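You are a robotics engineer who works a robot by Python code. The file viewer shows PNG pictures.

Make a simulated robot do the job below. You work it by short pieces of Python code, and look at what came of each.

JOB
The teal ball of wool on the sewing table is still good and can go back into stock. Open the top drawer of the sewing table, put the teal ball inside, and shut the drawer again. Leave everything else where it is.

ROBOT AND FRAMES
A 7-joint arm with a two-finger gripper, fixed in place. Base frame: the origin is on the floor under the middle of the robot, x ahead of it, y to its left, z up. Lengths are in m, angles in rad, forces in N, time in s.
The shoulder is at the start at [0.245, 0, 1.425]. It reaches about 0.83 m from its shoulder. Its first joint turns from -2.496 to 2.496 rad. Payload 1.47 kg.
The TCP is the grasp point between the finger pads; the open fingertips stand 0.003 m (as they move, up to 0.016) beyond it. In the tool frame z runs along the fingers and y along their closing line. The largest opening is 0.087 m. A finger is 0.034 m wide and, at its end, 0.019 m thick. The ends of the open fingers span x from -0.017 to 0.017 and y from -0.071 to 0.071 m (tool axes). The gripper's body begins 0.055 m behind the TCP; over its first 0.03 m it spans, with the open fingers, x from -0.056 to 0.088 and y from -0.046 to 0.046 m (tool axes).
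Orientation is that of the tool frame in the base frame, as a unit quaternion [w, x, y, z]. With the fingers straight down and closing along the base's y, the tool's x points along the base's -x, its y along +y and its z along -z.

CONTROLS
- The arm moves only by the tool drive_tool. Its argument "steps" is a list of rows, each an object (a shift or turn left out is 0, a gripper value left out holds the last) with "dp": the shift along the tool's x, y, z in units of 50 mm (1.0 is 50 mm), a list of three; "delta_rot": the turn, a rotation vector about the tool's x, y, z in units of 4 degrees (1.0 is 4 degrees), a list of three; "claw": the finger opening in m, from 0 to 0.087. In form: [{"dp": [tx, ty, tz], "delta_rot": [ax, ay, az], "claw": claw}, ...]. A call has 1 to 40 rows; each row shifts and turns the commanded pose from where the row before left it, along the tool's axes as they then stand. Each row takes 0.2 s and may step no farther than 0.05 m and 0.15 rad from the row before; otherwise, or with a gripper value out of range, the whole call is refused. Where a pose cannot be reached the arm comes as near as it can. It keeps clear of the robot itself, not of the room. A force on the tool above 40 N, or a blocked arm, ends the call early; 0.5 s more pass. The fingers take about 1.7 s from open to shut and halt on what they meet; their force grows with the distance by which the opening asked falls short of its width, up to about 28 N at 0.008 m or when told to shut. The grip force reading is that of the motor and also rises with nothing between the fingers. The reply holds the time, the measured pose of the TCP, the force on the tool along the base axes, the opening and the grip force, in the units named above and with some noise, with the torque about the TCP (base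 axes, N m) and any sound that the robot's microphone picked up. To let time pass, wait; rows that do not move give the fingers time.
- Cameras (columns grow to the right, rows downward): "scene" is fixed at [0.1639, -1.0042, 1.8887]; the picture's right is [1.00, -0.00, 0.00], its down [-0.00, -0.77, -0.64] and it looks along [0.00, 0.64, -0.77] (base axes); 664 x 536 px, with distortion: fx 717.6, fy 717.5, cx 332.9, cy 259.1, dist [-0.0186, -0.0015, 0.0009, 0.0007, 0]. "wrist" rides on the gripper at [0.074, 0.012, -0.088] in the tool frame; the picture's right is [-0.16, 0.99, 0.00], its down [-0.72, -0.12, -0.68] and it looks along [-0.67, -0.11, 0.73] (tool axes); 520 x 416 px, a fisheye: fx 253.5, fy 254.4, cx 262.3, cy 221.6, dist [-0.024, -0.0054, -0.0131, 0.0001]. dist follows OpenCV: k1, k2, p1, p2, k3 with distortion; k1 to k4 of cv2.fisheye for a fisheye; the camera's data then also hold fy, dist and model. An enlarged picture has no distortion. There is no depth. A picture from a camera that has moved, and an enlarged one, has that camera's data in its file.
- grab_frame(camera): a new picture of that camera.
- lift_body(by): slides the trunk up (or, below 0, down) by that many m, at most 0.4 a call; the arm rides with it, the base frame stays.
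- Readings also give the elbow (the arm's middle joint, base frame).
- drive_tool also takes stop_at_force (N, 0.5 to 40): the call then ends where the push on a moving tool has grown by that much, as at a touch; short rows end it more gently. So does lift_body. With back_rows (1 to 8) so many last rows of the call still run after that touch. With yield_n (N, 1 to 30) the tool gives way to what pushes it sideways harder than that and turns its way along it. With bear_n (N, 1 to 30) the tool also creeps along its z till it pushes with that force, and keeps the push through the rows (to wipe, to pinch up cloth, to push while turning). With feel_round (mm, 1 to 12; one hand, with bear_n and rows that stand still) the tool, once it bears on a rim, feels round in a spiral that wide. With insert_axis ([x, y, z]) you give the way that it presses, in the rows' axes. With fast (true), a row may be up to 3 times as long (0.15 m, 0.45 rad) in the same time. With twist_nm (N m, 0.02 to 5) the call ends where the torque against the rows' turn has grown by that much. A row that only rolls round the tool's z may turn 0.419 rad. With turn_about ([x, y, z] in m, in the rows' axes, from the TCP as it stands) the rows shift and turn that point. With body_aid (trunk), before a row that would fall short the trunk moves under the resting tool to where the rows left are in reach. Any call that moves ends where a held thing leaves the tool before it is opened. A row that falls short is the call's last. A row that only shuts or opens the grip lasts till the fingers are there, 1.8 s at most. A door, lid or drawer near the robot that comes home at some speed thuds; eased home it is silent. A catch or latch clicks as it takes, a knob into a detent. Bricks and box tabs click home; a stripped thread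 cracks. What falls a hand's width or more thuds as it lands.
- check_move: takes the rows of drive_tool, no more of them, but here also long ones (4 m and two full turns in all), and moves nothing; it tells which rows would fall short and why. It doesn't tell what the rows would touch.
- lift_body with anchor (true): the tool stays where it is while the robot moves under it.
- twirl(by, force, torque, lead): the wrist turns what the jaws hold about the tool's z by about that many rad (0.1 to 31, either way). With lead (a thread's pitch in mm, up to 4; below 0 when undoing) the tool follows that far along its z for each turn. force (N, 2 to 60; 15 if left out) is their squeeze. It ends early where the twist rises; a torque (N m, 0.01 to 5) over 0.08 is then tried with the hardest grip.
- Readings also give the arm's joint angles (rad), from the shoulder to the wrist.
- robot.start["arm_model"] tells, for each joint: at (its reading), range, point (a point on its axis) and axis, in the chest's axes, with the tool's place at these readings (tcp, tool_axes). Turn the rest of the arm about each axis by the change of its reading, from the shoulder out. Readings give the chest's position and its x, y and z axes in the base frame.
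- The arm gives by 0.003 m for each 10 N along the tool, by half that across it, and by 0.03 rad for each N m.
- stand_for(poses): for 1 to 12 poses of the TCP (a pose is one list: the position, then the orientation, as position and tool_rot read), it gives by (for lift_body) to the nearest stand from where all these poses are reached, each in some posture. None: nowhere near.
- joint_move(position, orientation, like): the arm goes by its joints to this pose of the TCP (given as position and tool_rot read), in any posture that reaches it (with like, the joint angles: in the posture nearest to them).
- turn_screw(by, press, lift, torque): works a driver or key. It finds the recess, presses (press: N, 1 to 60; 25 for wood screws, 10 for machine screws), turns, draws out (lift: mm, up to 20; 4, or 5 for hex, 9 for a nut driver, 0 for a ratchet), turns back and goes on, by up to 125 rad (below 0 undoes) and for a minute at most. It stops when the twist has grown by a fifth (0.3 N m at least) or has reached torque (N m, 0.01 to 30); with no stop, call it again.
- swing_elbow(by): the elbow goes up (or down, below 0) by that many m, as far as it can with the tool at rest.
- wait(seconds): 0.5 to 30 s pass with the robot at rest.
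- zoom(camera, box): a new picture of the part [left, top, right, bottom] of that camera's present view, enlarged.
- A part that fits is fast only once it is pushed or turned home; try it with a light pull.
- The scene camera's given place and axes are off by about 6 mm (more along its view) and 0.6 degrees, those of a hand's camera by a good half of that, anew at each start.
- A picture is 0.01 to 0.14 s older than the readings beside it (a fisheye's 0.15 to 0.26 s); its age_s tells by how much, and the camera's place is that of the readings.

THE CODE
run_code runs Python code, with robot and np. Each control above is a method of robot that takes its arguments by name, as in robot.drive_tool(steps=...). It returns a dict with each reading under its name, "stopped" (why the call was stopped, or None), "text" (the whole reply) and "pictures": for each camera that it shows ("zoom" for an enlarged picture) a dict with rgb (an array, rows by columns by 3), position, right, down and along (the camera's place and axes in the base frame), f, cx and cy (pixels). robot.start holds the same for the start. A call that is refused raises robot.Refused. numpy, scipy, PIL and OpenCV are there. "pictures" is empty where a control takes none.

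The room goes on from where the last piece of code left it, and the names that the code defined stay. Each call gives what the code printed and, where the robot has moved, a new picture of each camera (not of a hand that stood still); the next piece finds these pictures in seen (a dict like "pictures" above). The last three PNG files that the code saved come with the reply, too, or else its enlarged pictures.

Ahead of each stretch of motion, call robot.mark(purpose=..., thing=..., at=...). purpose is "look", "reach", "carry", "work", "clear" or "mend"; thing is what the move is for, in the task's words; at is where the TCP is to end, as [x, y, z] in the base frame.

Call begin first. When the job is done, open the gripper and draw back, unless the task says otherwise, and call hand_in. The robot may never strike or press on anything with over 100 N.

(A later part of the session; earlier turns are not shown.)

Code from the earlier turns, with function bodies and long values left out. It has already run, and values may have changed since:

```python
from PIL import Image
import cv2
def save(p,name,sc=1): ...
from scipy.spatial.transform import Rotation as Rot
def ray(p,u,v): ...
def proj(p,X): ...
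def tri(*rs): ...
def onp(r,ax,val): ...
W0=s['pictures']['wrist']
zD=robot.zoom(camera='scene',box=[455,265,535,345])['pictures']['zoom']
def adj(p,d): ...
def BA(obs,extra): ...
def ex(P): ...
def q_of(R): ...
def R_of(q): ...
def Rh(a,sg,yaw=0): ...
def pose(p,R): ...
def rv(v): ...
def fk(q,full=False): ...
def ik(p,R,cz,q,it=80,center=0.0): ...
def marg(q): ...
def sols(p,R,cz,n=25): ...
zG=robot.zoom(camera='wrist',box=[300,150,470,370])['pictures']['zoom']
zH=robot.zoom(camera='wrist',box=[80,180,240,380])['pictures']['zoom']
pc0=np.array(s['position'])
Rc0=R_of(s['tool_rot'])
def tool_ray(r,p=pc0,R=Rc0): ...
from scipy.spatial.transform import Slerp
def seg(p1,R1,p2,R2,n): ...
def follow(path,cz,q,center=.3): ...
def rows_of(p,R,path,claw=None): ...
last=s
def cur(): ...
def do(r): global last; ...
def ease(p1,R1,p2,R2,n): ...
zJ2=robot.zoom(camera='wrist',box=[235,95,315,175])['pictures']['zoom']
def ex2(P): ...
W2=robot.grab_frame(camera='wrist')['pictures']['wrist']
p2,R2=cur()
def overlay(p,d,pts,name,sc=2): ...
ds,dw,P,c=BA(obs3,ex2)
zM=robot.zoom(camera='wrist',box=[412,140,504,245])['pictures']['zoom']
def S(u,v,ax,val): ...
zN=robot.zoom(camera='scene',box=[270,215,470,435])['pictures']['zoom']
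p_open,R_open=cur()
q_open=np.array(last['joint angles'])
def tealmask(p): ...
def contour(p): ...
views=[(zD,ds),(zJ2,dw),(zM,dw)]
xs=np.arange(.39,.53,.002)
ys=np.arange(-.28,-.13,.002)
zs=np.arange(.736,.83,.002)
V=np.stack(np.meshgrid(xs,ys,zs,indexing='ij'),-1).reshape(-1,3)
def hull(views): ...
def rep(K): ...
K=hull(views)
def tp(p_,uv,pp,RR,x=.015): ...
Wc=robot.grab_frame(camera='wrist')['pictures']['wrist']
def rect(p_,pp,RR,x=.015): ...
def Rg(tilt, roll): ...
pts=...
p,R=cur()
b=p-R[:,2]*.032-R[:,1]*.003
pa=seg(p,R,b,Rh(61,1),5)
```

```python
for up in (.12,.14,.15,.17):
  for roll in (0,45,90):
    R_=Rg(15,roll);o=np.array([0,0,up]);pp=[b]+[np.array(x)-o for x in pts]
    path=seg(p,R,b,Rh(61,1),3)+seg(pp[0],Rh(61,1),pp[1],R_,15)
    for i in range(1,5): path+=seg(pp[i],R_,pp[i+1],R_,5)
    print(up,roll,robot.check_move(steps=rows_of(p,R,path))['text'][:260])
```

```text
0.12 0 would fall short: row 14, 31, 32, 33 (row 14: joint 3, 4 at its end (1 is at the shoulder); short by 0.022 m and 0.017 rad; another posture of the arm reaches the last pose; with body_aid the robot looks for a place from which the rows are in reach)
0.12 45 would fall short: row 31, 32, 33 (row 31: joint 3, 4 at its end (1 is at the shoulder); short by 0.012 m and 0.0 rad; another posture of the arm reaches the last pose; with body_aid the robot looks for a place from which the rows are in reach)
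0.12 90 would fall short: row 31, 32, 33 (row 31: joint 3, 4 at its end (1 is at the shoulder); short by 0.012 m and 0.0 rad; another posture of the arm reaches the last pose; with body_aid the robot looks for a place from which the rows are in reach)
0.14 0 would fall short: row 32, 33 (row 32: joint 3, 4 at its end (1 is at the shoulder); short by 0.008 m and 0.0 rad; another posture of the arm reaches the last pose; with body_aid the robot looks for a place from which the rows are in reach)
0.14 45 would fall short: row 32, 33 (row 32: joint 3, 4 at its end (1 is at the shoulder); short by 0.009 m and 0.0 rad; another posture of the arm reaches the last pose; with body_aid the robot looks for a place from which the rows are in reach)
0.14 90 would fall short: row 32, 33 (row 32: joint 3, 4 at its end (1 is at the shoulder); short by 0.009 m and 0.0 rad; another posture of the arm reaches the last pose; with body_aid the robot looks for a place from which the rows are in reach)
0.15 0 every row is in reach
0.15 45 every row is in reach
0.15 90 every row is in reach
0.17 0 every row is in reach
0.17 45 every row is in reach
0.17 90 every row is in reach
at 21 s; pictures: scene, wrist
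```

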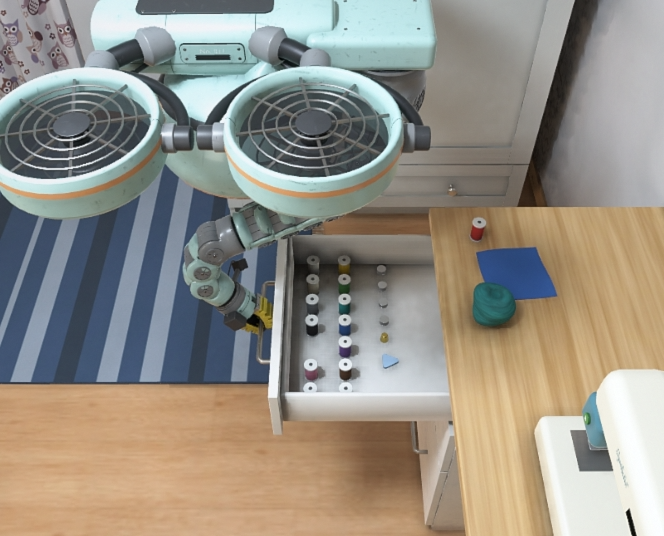

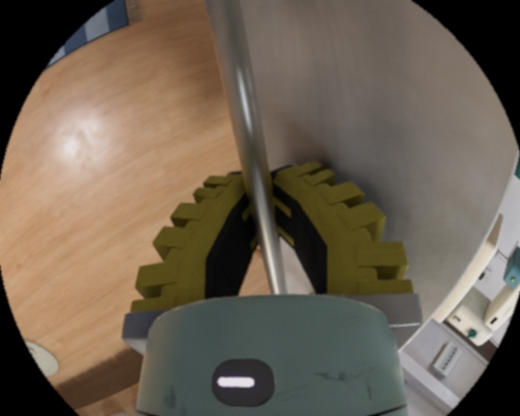

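```python
robot.mark(purpose='clear',thing='handle of the top drawer',at=b.tolist())
r=do(robot.drive_tool(steps=[{'claw':.018}]))
p,R=cur()
if r['grip_width']>.013:
    r=do(robot.drive_tool(steps=rows_of(p,R,seg(p,R,b,Rh(60,1),4))))
save(robot.zoom(camera='scene',box=[200,260,320,370])['pictures']['zoom'],'z1.png',1.5)
```

```text
t: 23.0
position: [0.0061, -0.1475, 0.6237]
tool_rot: [0.219, 0.671, 0.676, 0.214]
contact_force: [-3.3, 0.2, -2.9]
mean force: [-1.14, 0.27, -2.04]
moment: [0.01, 0.12, 0.0]
grip_width: 0.0192
finger_force: 2.4
joint angles: [2.086, 0.255, 0.396, 0.075, 0.735, -0.628, -1.307]
elbow: [0.0136, -0.1008, 0.8815]
joints allow a turn about the tool's z of: [0.175, -1.396]
trunk travel left (down, up): [-0.489, 0.751]
chest position: [-0.0009, 0.0005, 1.1138]
chest axes: [[1.0, 0.0, -0.0007], [0.0, 1.0, 0.0002], [0.0007, -0.0002, 1.0]]
t: 24.9
position: [-0.0192, -0.1405, 0.6563]
tool_rot: [0.178, 0.685, 0.683, 0.18]
contact_force: [-0.3, -0.8, 0.1]
moment: [0.02, 0.01, -0.03]
grip_width: 0.0198
finger_force: 5.2
joint angles: [1.97, 0.199, 0.515, 0.141, 0.977, -0.663, -1.171]
elbow: [0.0187, -0.0807, 0.8969]
joints allow a turn about the tool's z of: [0.0, -1.92]
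trunk travel left (down, up): [-0.489, 0.751]
chest position: [0.0008, -0.0004, 1.1138]
chest axes: [[1.0, 0.0, 0.0], [0.0, 1.0, 0.0], [0.0, 0.0, 1.0]]
at 25 s; pictures: scene, wrist, z1.png
```

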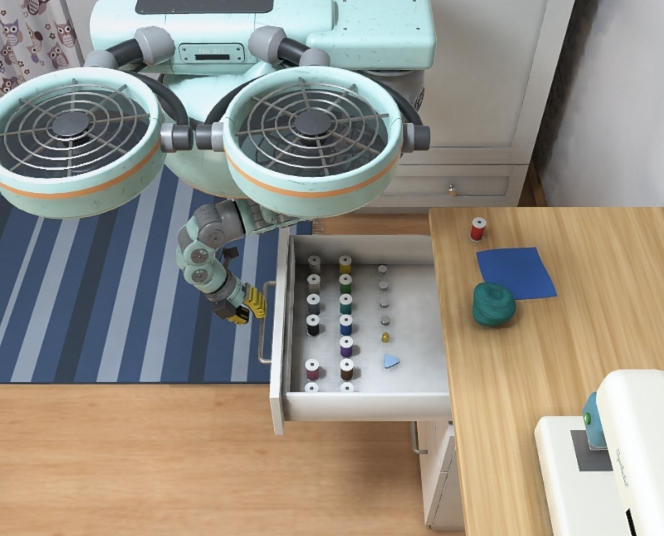

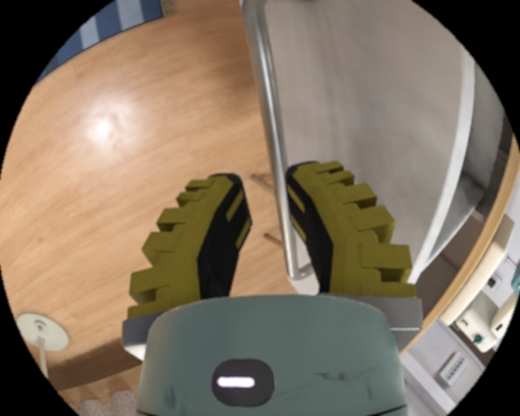

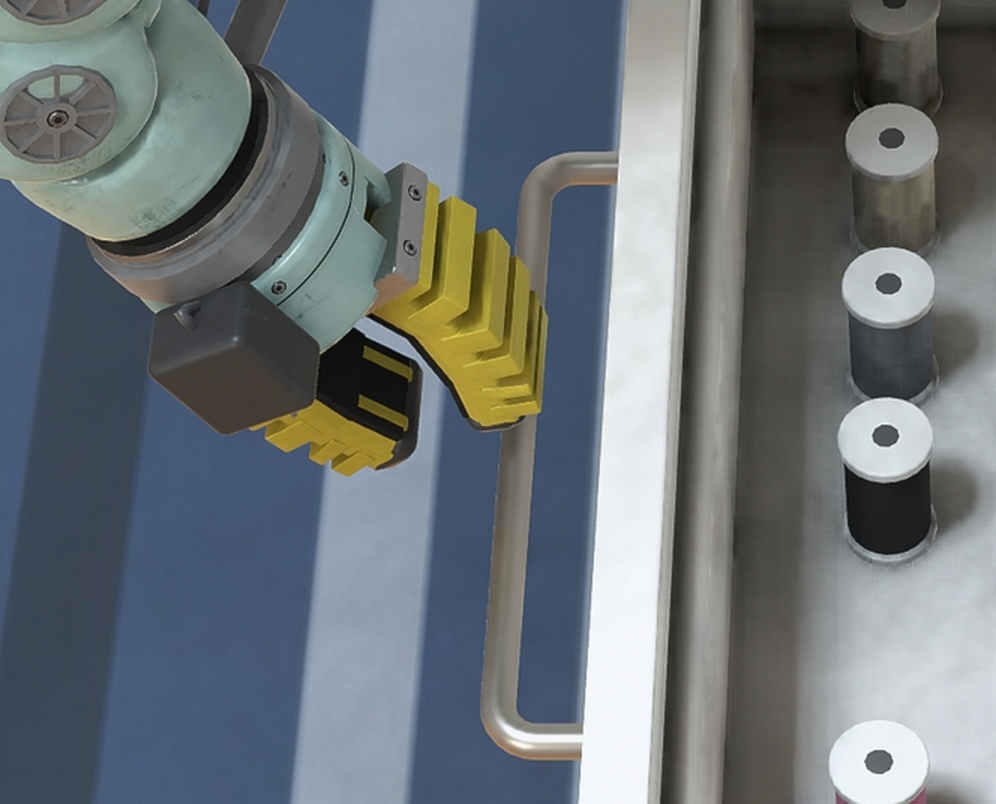

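```python
p_off,R_off=cur();q_off=np.array(last['joint angles'])
robot.mark(purpose='reach',thing='teal ball of wool',at=[.461,-.205,.768])
r=do(robot.lift_body(by=.16))
W3=robot.grab_frame(camera='wrist')['pictures']['wrist'];p3,R3=cur()
u,v=proj(adj(W3,dw),[.46,-.205,.77])[0];print(u,v)
zQ=robot.zoom(camera='wrist',box=[int(u-28),int(v-32),min(520,int(u+28)),int(v+32)])['pictures']['zoom']
save(zQ,'z1.png')
```

```text
t: 27.5
position: [-0.0176, -0.1412, 0.8154]
tool_rot: [0.178, 0.685, 0.683, 0.18]
contact_force: [-0.5, 1.4, 0.8]
moment: [-0.02, 0.03, 0.02]
grip_width: 0.0198
finger_force: 5.0
joint angles: [1.977, 0.197, 0.513, 0.145, 0.979, -0.665, -1.166]
elbow: [0.0172, -0.08, 1.058]
the forearm leant on something, up to 5 N
trunk travel left (down, up): [-0.649, 0.591]
chest position: [-0.0002, -0.0003, 1.2737]
chest axes: [[1.0, 0.0, -0.0002], [0.0, 1.0, 0.0001], [0.0002, -0.0001, 1.0]]
475.0522318794482 125.33029634040601
at 27 s; pictures: scene, wrist, z1.png
```

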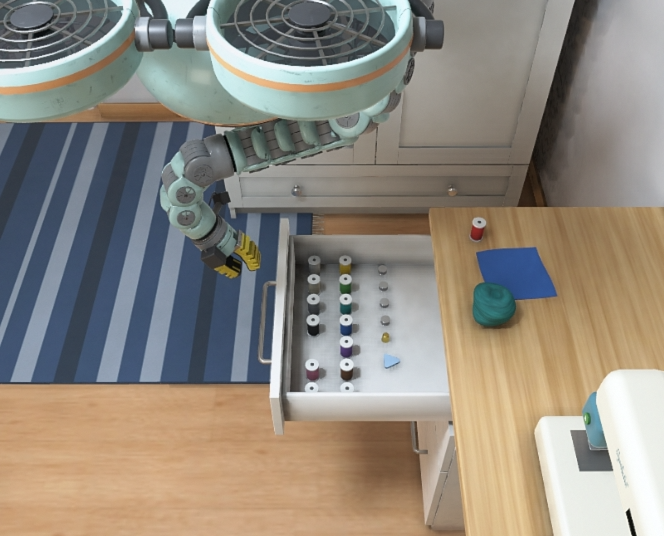

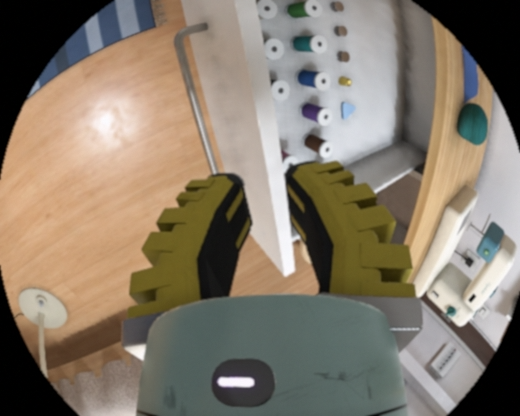

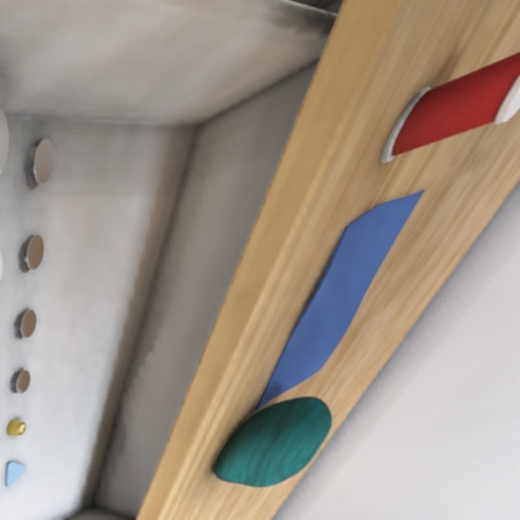

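```python
print('back wall',[onp(ray(adj(zQ,dw),*uv),2,.579) for uv in [(195,127),(95,505)]])
zR=robot.zoom(camera='scene',box=[270,215,470,435])['pictures']['zoom']
print('bob3',tri(ray(adj(zQ,dw),21,380),ray(adj(zR,ds),736/2,507/2)),'bob1',tri(ray(adj(zQ,dw),35,250),ray(adj(zR,ds),727/2,341/2)))
try:
    K=hull(views+[(zQ,dw)]);rep(K)
except Exception as e: print(e)
save(robot.zoom(camera='scene',box=[130,60,400,260])['pictures']['zoom'],'z1.png',1.5)
```

```text
back wall [array([0.4657, 0.0502, 0.579 ]), array([ 0.4854, -0.3305,  0.579 ])]
bob3 (array([ 0.2654, -0.1104,  0.5815]), [0.0002, 0.0002]) bob1 (array([ 0.2657, -0.0162,  0.5825]), [0.0008, 0.0008])
[ 0.4591 -0.2047  0.7707] [ 0.418 -0.248  0.742] [ 0.508 -0.16   0.806]
0 0.091; 15 0.096; 30 0.096; 45 0.093; 60 0.084; 75 0.083; 90 0.089; 105 0.097; 120 0.098; 135 0.096; 150 0.091; 165 0.087;
at 27 s; pictures: z2.png, z1.png
```

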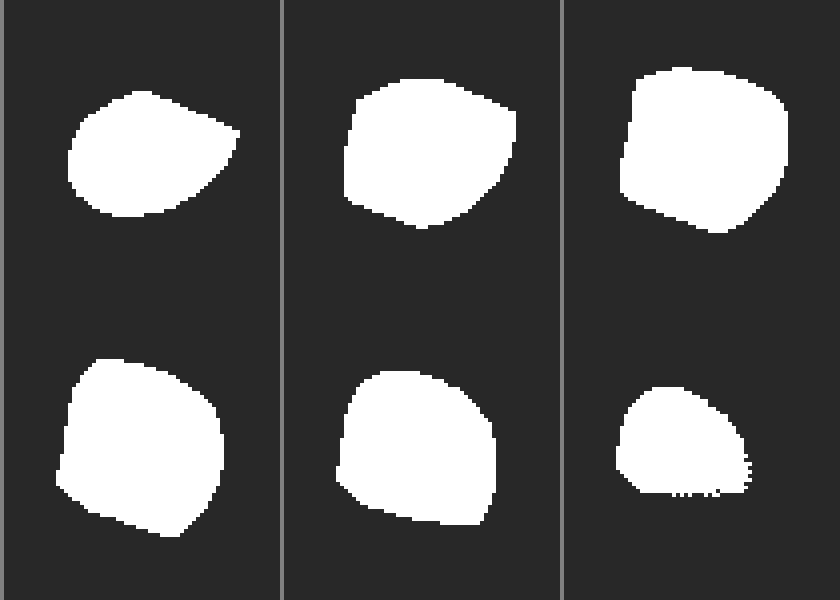

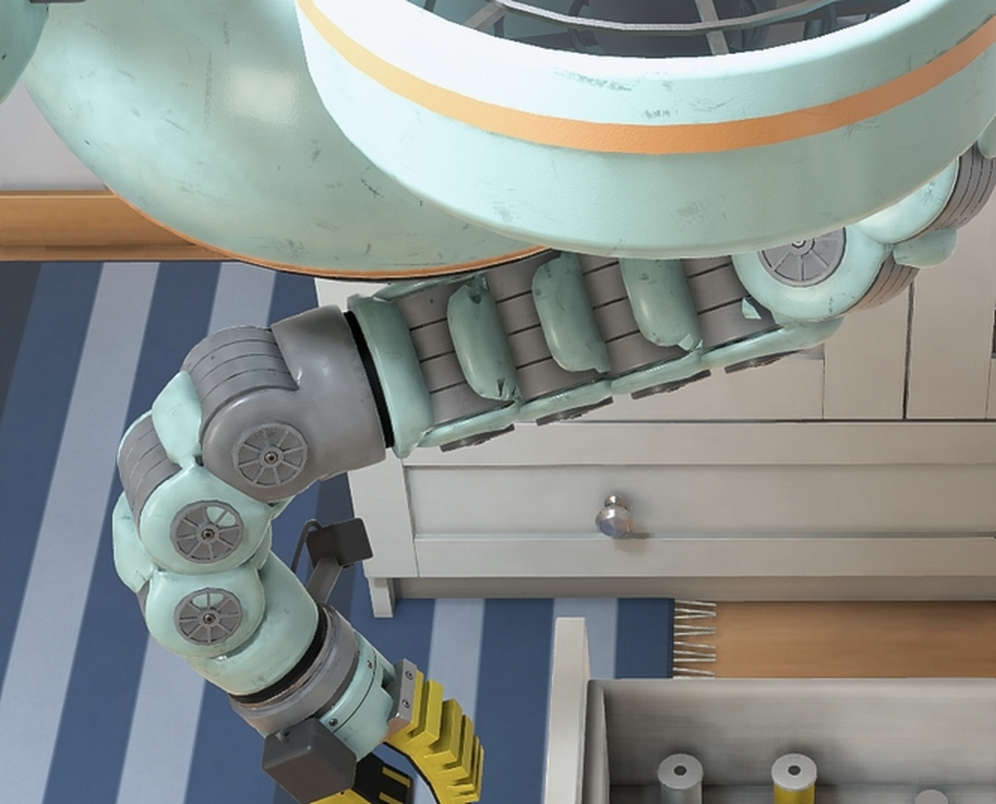

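```python
def bez(ps,R1,R2,n,rs=(0,1)):
    sl=Slerp([0,1],Rot.from_matrix([R1,R2]));u=np.arange(1,n+1)/n;ts=np.clip(.5*u+.5*(3*u**2-2*u**3),0,1);out=[]
    for t in ts:
        Q=np.array(ps,float)
        while len(Q)>1:Q=Q[:-1]*(1-t)+Q[1:]*t
        out.append((Q[0],sl(np.clip((t-rs[0])/(rs[1]-rs[0]),0,1)).as_matrix()))
    return out
def Rz(a): return Rot.from_euler('z',a,degrees=True).as_matrix()
RP=Rg(20,90);RB=Rz(-18)@RP
gb=np.array([.459,-.205,.768]);preb=gb-RB[:,2]*.075
p,R=cur()
pa=bez([p,[.1,-.22,.795],[.3,-.23,.84],preb],R,RB,18)
pl=np.array([.327,-.12,.613])
rest=seg(preb,RB,gb,RB,3)+bez([gb,gb+[0,0,.05],[.25,-.19,.84],pl-RP[:,2]*.16,pl],RB,RP,18)
ck=robot.check_move(steps=rows_of(p,R,pa+rest))['text'];print(ck)
if 'every row' in ck:
    robot.mark(purpose='reach',thing='teal ball of wool',at=gb.tolist())
    r=do(robot.drive_tool(steps=rows_of(p,R,pa,.087)))
    W4=robot.grab_frame(camera='wrist')['pictures']['wrist'];p4,R4=cur()
```

```text
every row is in reach
t: 31.5
position: [0.4365, -0.1965, 0.8372]
tool_rot: [0.168, 0.155, 0.973, -0.027]
contact_force: [0.1, 0.2, 0.4]
moment: [-0.03, -0.02, 0.04]
grip_width: 0.0872
finger_force: 0.0
joint angles: [0.99, -0.054, 0.375, 0.597, 0.866, -0.552, -0.087]
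elbow: [0.221, -0.111, 1.0051]
joints allow a turn about the tool's z of: [4.363, -3.142]
trunk travel left (down, up): [-0.649, 0.591]
chest position: [-0.0, -0.0003, 1.2737]
chest axes: [[1.0, 0.0, 0.0001], [0.0, 1.0, 0.0], [-0.0001, 0.0, 1.0]]
at 32 s; pictures: scene, wrist
```

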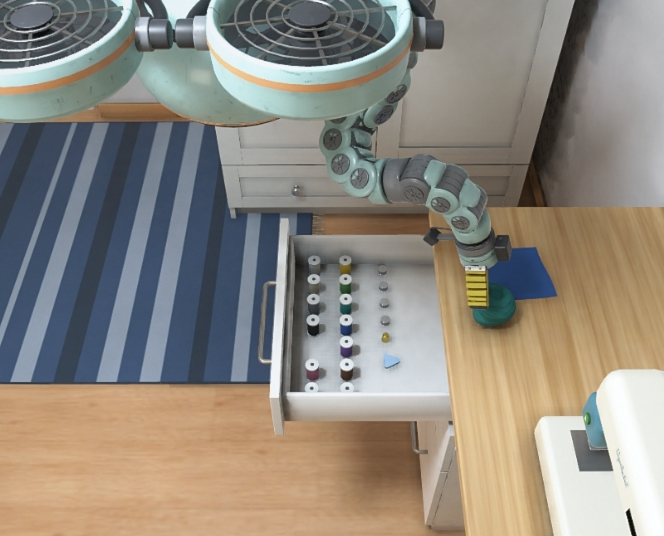

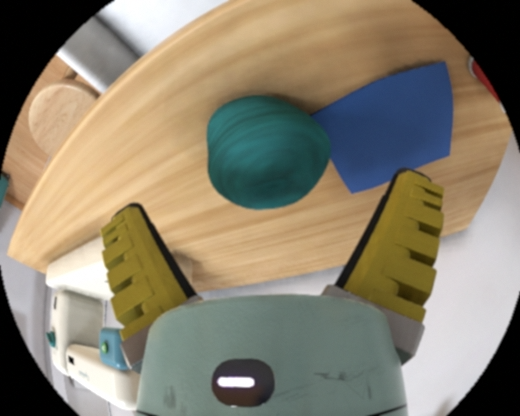

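```python
zS=robot.zoom(camera='wrist',box=[190,80,345,225])['pictures']['zoom']
K=hull(views+[(zQ,dw),(zS,dw)]);rep(K)
T=(K-gb)@RB;sl=T[np.abs(T[:,0])<.016]
print()
for z in np.arange(-.04,.035,.005):
    k=sl[np.abs(sl[:,2]-z)<.0015]
    if len(k): print(round(z,3),k[:,1].min().round(4),k[:,1].max().round(4),'finger',round(.045+(z+.0145)*.75,4))
print('x',T[:,0].min(),T[:,0].max(),T.mean(0))
save(zS,'z1.png',1.5)
```

```text
[ 0.4608 -0.2064  0.7715] [ 0.418 -0.248  0.742] [ 0.508 -0.166  0.806]
0 0.091; 15 0.096; 30 0.095; 45 0.09; 60 0.083; 75 0.081; 90 0.083; 105 0.089; 120 0.092; 135 0.09; 150 0.088; 165 0.087; 
-0.04 -0.0238 0.0223 finger 0.0259
-0.035 -0.0289 0.0255 finger 0.0296
-0.03 -0.0321 0.0311 finger 0.0334
-0.025 -0.034 0.0343 finger 0.0371
-0.02 -0.0366 0.0374 finger 0.0409
-0.015 -0.0373 0.0393 finger 0.0446
-0.01 -0.0373 0.0405 finger 0.0484
-0.005 -0.0374 0.0411 finger 0.0521
-0.0 -0.038 0.0411 finger 0.0559
0.005 -0.0374 0.0404 finger 0.0596
0.01 -0.0374 0.0385 finger 0.0634
0.015 -0.0374 0.0366 finger 0.0671
0.02 -0.0361 0.0353 finger 0.0709
0.025 -0.0317 0.0308 finger 0.0746
0.03 -0.026 0.0257 finger 0.0784
x -0.04606349554690608 0.035054480522002315 [-0.0032 -0.0007 -0.0025]
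at 32 s; pictures: z2.png, z1.png
```

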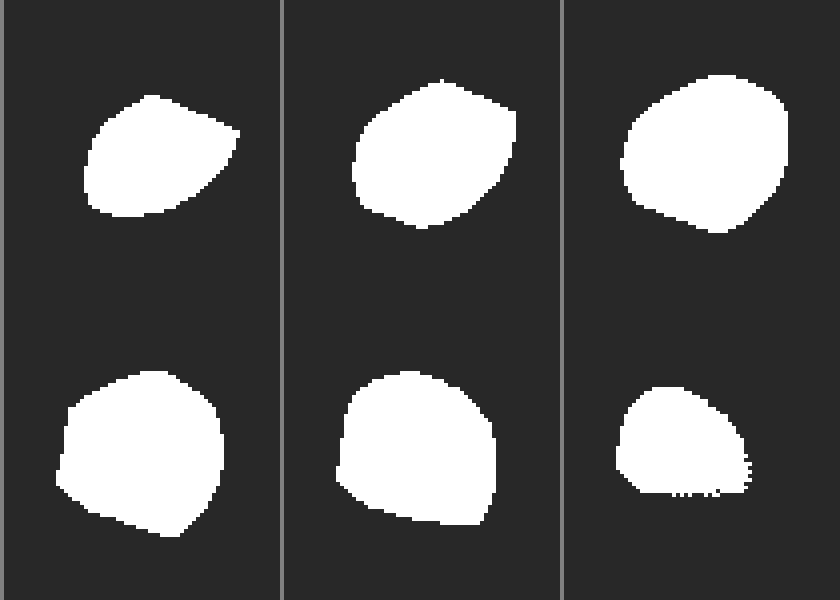

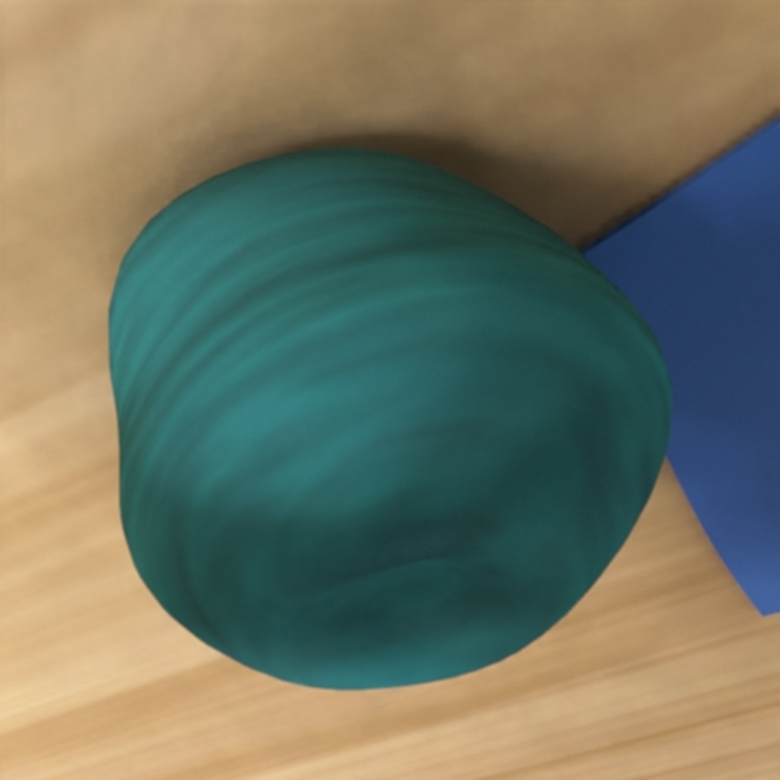

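```python
gb2=gb+RB@np.array([-.003,.001,-.002])
robot.mark(purpose='reach',thing='teal ball of wool',at=gb2.tolist())
p,R=cur()
r=do(robot.drive_tool(steps=rows_of(p,R,ease(p,R,gb2,RB,7))))
if r['stopped'] is None and np.linalg.norm(r['contact_force'])<6:
    r=do(robot.drive_tool(steps=[{'claw':0.05}]))
W5=robot.grab_frame(camera='wrist')['pictures']['wrist'];p5,R5=cur()
save(rect(W5,p5,R5),'z1.png',1.5)
save(robot.zoom(camera='scene',box=[440,250,540,345])['pictures']['zoom'],'z2.png')
```

```text
t: 33.3
position: [0.4599, -0.2034, 0.7717]
tool_rot: [0.171, 0.154, 0.973, -0.025]
contact_force: [0.1, -0.5, 1.3]
moment: [0.01, 0.0, 0.0]
grip_width: 0.0872
finger_force: 0.1
joint angles: [0.66, -0.054, 0.344, 0.482, 0.728, -0.447, -0.122]
elbow: [0.2414, -0.1138, 0.9783]
joints allow a turn about the tool's z of: [4.363, -3.142]
trunk travel left (down, up): [-0.649, 0.591]
chest position: [-0.0001, -0.0003, 1.2737]
chest axes: [[1.0, 0.0, 0.0], [0.0, 1.0, 0.0], [0.0, 0.0, 1.0]]
t: 35.2
position: [0.4594, -0.205, 0.7717]
tool_rot: [0.172, 0.152, 0.973, -0.025]
contact_force: [-0.8, -0.4, 2.9]
mean force: [-0.33, -0.26, 1.14]
moment: [0.01, 0.03, 0.04]
grip_width: 0.0552
finger_force: 14.1
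joint angles: [0.658, -0.052, 0.346, 0.48, 0.733, -0.447, -0.129]
elbow: [0.2426, -0.1164, 0.9807]
joints allow a turn about the tool's z of: [4.363, -3.142]
trunk travel left (down, up): [-0.649, 0.591]
chest position: [-0.0, -0.0004, 1.2737]
chest axes: [[1.0, 0.0, 0.0001], [0.0, 1.0, -0.0001], [-0.0001, 0.0001, 1.0]]
at 35 s; pictures: scene, wrist, z1.png, z2.png
```

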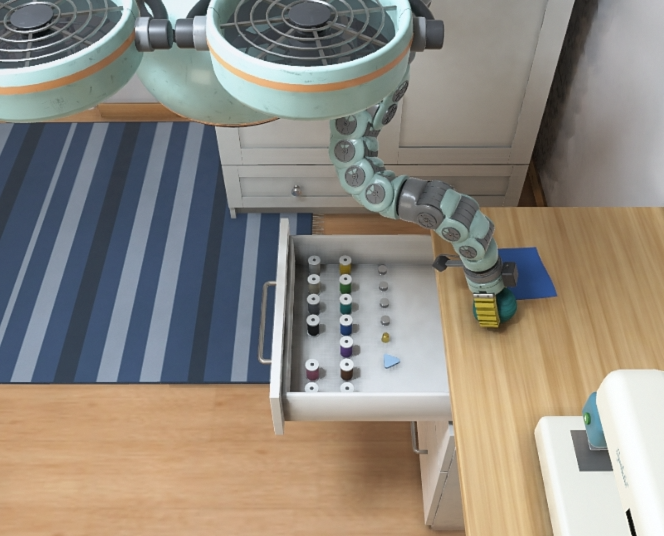

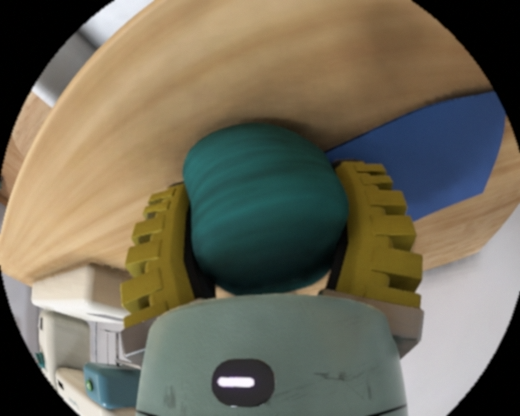

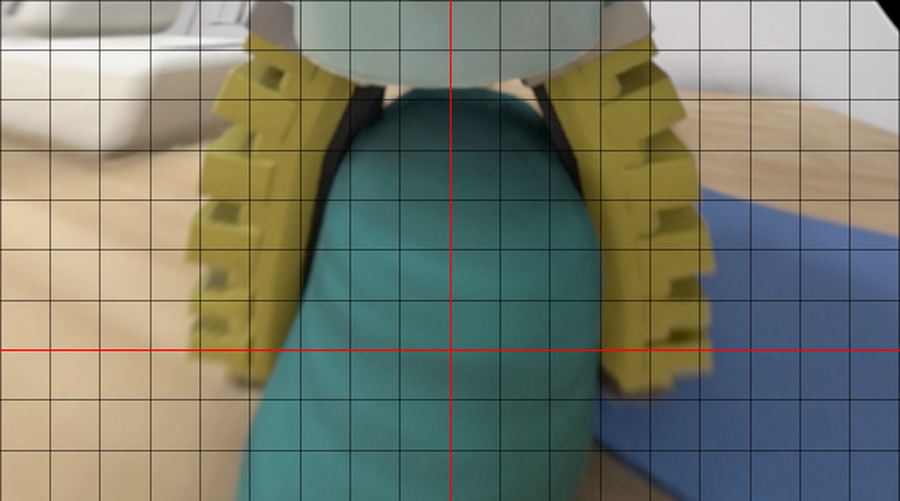

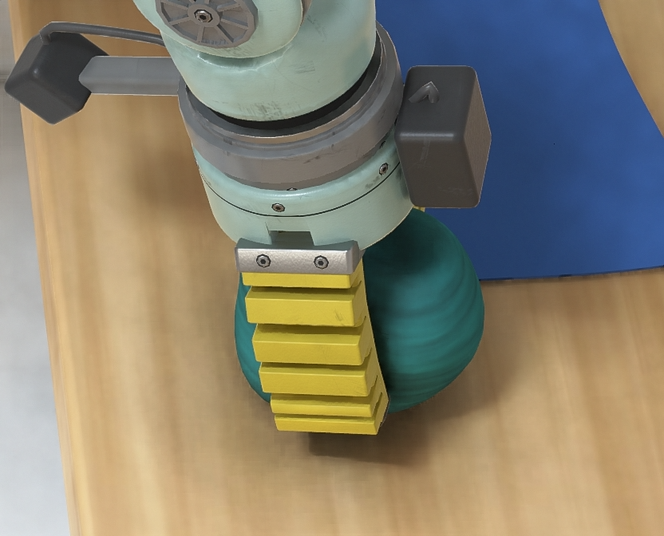

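```python
import itertools
boxp=np.array([[x,y,z] for x in(-.057,) for y in(-.018,.018) for z in np.linspace(-.11,-.062,8)]+[[.04*np.cos(a),.04*np.sin(a),z] for a in np.linspace(0,6.28,16) for z in np.linspace(-.2,-.05,10)])
def dtab(X):
    X=np.atleast_2d(X);dx=np.maximum(.364-X[:,0],0);dz=np.maximum(np.maximum(.709-X[:,2],X[:,2]-.737),0);return np.hypot(dx,dz)
p,R=cur()
pl=np.array([.325,-.115,.613]);prep=pl-RP[:,2]*.055
pa=bez([p,p+[-.01,0,.07],[.36,-.19,.84],[.245,-.15,.83],pl-RP[:,2]*.17,prep],R,RP,20)
for x,Rx in pa: print(x.round(3),'ball %.3f hand %.3f'%(dtab(x)[0]-.046,dtab(x+boxp@Rx.T).min()))
ck=robot.check_move(steps=rows_of(p,R,pa+seg(prep,RP,pl-[0,0,.008],RP,4)))['text'];print(ck)
```

```text
[ 0.457 -0.205  0.781] ball -0.002 hand 0.077
[ 0.453 -0.204  0.791] ball 0.008 hand 0.088
[ 0.446 -0.203  0.801] ball 0.018 hand 0.098
[ 0.436 -0.201  0.81 ] ball 0.027 hand 0.107
[ 0.422 -0.198  0.818] ball 0.035 hand 0.114
[ 0.405 -0.194  0.823] ball 0.040 hand 0.120
[ 0.386 -0.189  0.826] ball 0.043 hand 0.126
[ 0.365 -0.182  0.826] ball 0.043 hand 0.132
[ 0.344 -0.175  0.824] ball 0.043 hand 0.136
[ 0.325 -0.166  0.819] ball 0.045 hand 0.138
[ 0.308 -0.158  0.811] ball 0.047 hand 0.137
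[ 0.295 -0.149  0.8  ] ball 0.048 hand 0.133
[ 0.286 -0.141  0.787] ball 0.046 hand 0.124
[ 0.282 -0.133  0.772] ball 0.043 hand 0.113
[ 0.281 -0.127  0.754] ball 0.039 hand 0.100
[ 0.284 -0.122  0.735] ball 0.034 hand 0.084
[ 0.289 -0.119  0.716] ball 0.029 hand 0.068
[ 0.295 -0.116  0.697] ball 0.024 hand 0.053
[ 0.301 -0.115  0.68 ] ball 0.024 hand 0.037
[ 0.306 -0.115  0.665] ball 0.027 hand 0.026
every row is in reach
at 35 s; pictures: scene, wrist
```

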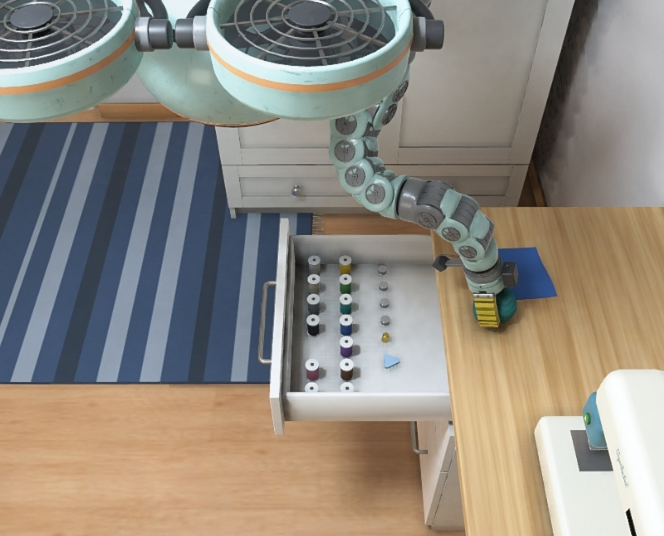

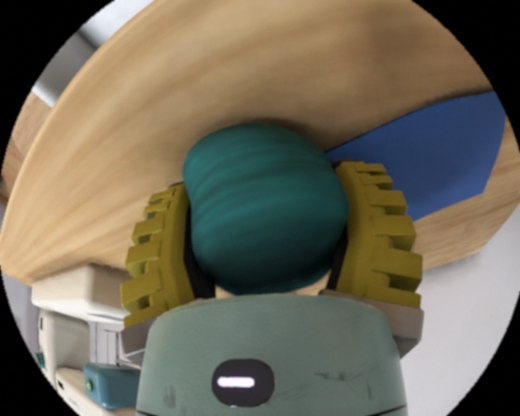

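```python
robot.mark(purpose='carry',thing='teal ball of wool',at=pl.tolist())
r=do(robot.drive_tool(steps=rows_of(p,R,pa,.046)))
W6=robot.grab_frame(camera='wrist')['pictures']['wrist'];p6,R6=cur()
save(W6,'z1.png',2.5)
zT=robot.zoom(camera='scene',box=[340,235,470,385])['pictures']['zoom'];save(zT,'z2.png',2)
```

```text
t: 39.7
position: [0.3069, -0.114, 0.6628]
tool_rot: [0.173, 0.001, 0.985, -0.001]
contact_force: [-0.7, 0.0, 0.9]
moment: [0.01, 0.01, 0.0]
grip_width: 0.0505
finger_force: 15.0
joint angles: [1.133, -0.166, 0.22, 0.412, 0.787, -0.335, -1.271]
elbow: [0.1684, 0.0073, 0.9432]
joints allow a turn about the tool's z of: [5.585, -0.873]
trunk travel left (down, up): [-0.649, 0.591]
chest position: [-0.0001, -0.0003, 1.2738]
chest axes: [[1.0, 0.0, 0.0], [0.0, 1.0, -0.0001], [0.0, 0.0001, 1.0]]
at 40 s; pictures: scene, wrist, z1.png, z2.png
```

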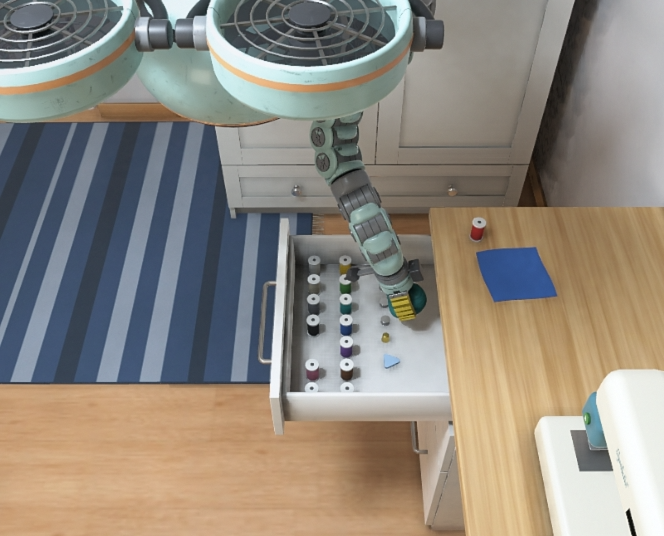

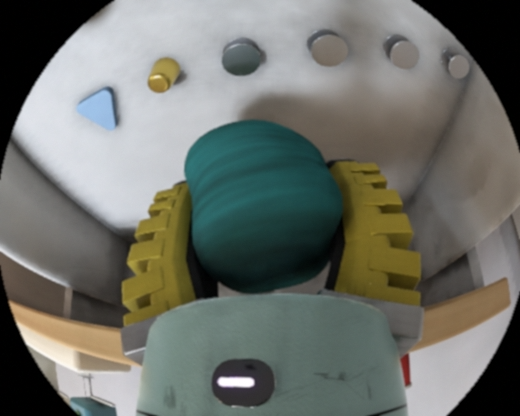

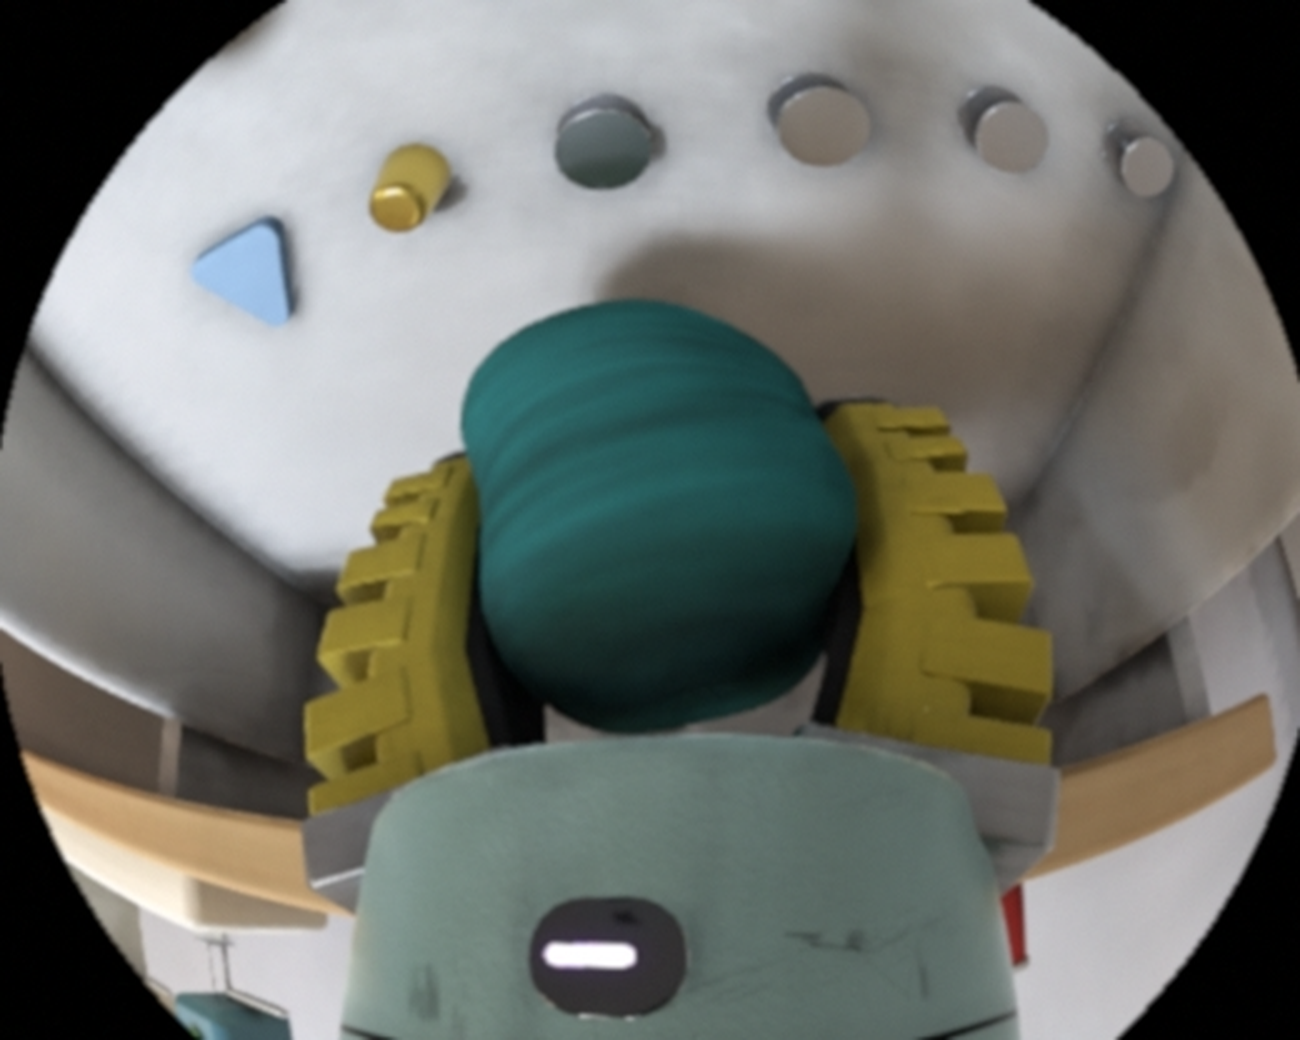

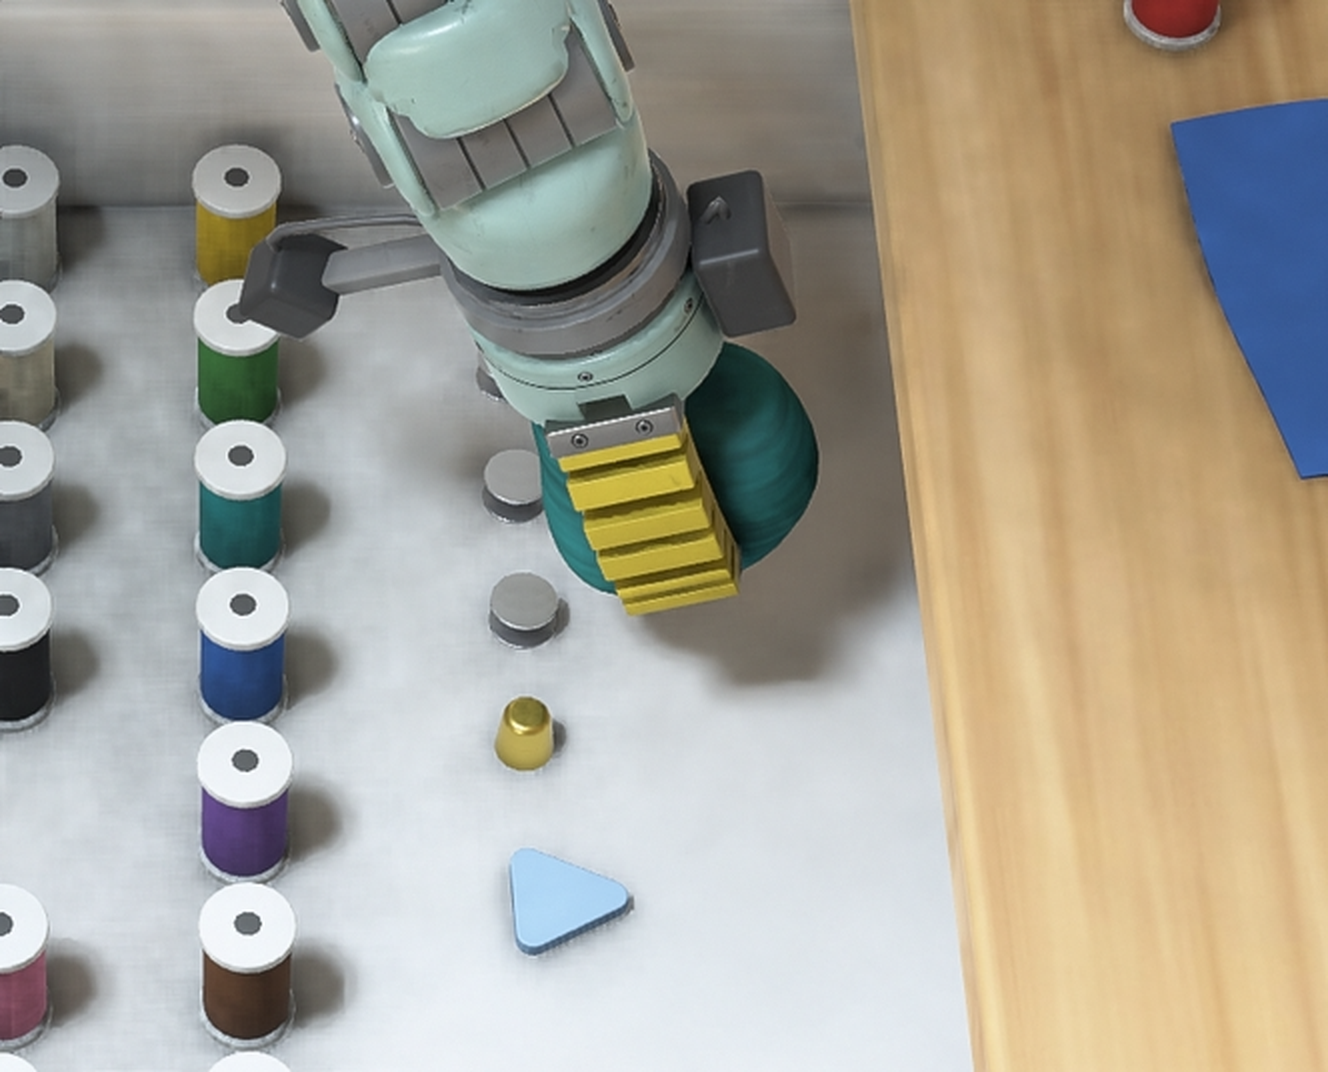

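```python
w=lambda u,v:ray(adj(W6,dw),u/2.5-.5,v/2.5-.5);sc=lambda u,v:ray(adj(zT,ds),u/2-.5,v/2-.5)
print('bob3 top',tri(w(603,148),sc(524,602)),'bob2 top',tri(w(824,126),sc(517,477)),'thimble top',tri(w(397,207),sc(526,714)))
print('chalk top',tri(w(251,271),sc(559,898)))
print('wrist only',tri(w(603,148),ray(adj(zQ,dw),21,380)),tri(w(1011,136),ray(adj(zQ,dw),35,250)))
```

```text
bob3 top (array([ 0.2658, -0.1183,  0.5934]), [0.0002, 0.0002]) bob2 top (array([ 0.2654, -0.0723,  0.5944]), [0.0001, 0.0001]) thimble top (array([ 0.2643, -0.1629,  0.5997]), [0.0004, 0.0004])
chalk top (array([ 0.2723, -0.2182,  0.5861]), [0.0005, 0.0005])
wrist only (array([ 0.2766, -0.1165,  0.5704]), [0.0043, 0.0043]) (array([ 0.2744, -0.0146,  0.5742]), [0.0006, 0.0006])
at 40 s; pictures: none, as the robot has not moved
```

```python
pl=np.array([.327,-.115,.614])
robot.mark(purpose='carry',thing='teal ball of wool',at=pl.tolist())
p,R=cur()
r=do(robot.drive_tool(steps=rows_of(p,R,bez([p,pl+[-.003,0,.02],pl],R,RP,10)),stop_at_force=3.5))
save(robot.grab_frame(camera='wrist')['pictures']['wrist'],'z1.png',2)
save(robot.zoom(camera='scene',box=[360,255,470,375])['pictures']['zoom'],'z2.png',1.5)
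```

```text
t: 42.4
position: [0.3278, -0.1174, 0.6171]
tool_rot: [0.173, 0.001, 0.985, 0.0]
contact_force: [-0.3, -0.7, 0.1]
moment: [0.01, 0.0, -0.02]
grip_width: 0.0505
finger_force: 14.9
joint angles: [0.995, -0.106, 0.133, 0.311, 0.744, -0.271, -1.377]
elbow: [0.1949, -0.0116, 0.922]
joints allow a turn about the tool's z of: [5.411, -2.269]
trunk travel left (down, up): [-0.649, 0.591]
chest position: [-0.0001, -0.0004, 1.2738]
chest axes: [[1.0, 0.0, 0.0001], [0.0, 1.0, -0.0001], [-0.0001, 0.0001, 1.0]]
at 42 s; pictures: scene, wrist, z1.png, z2.png
```

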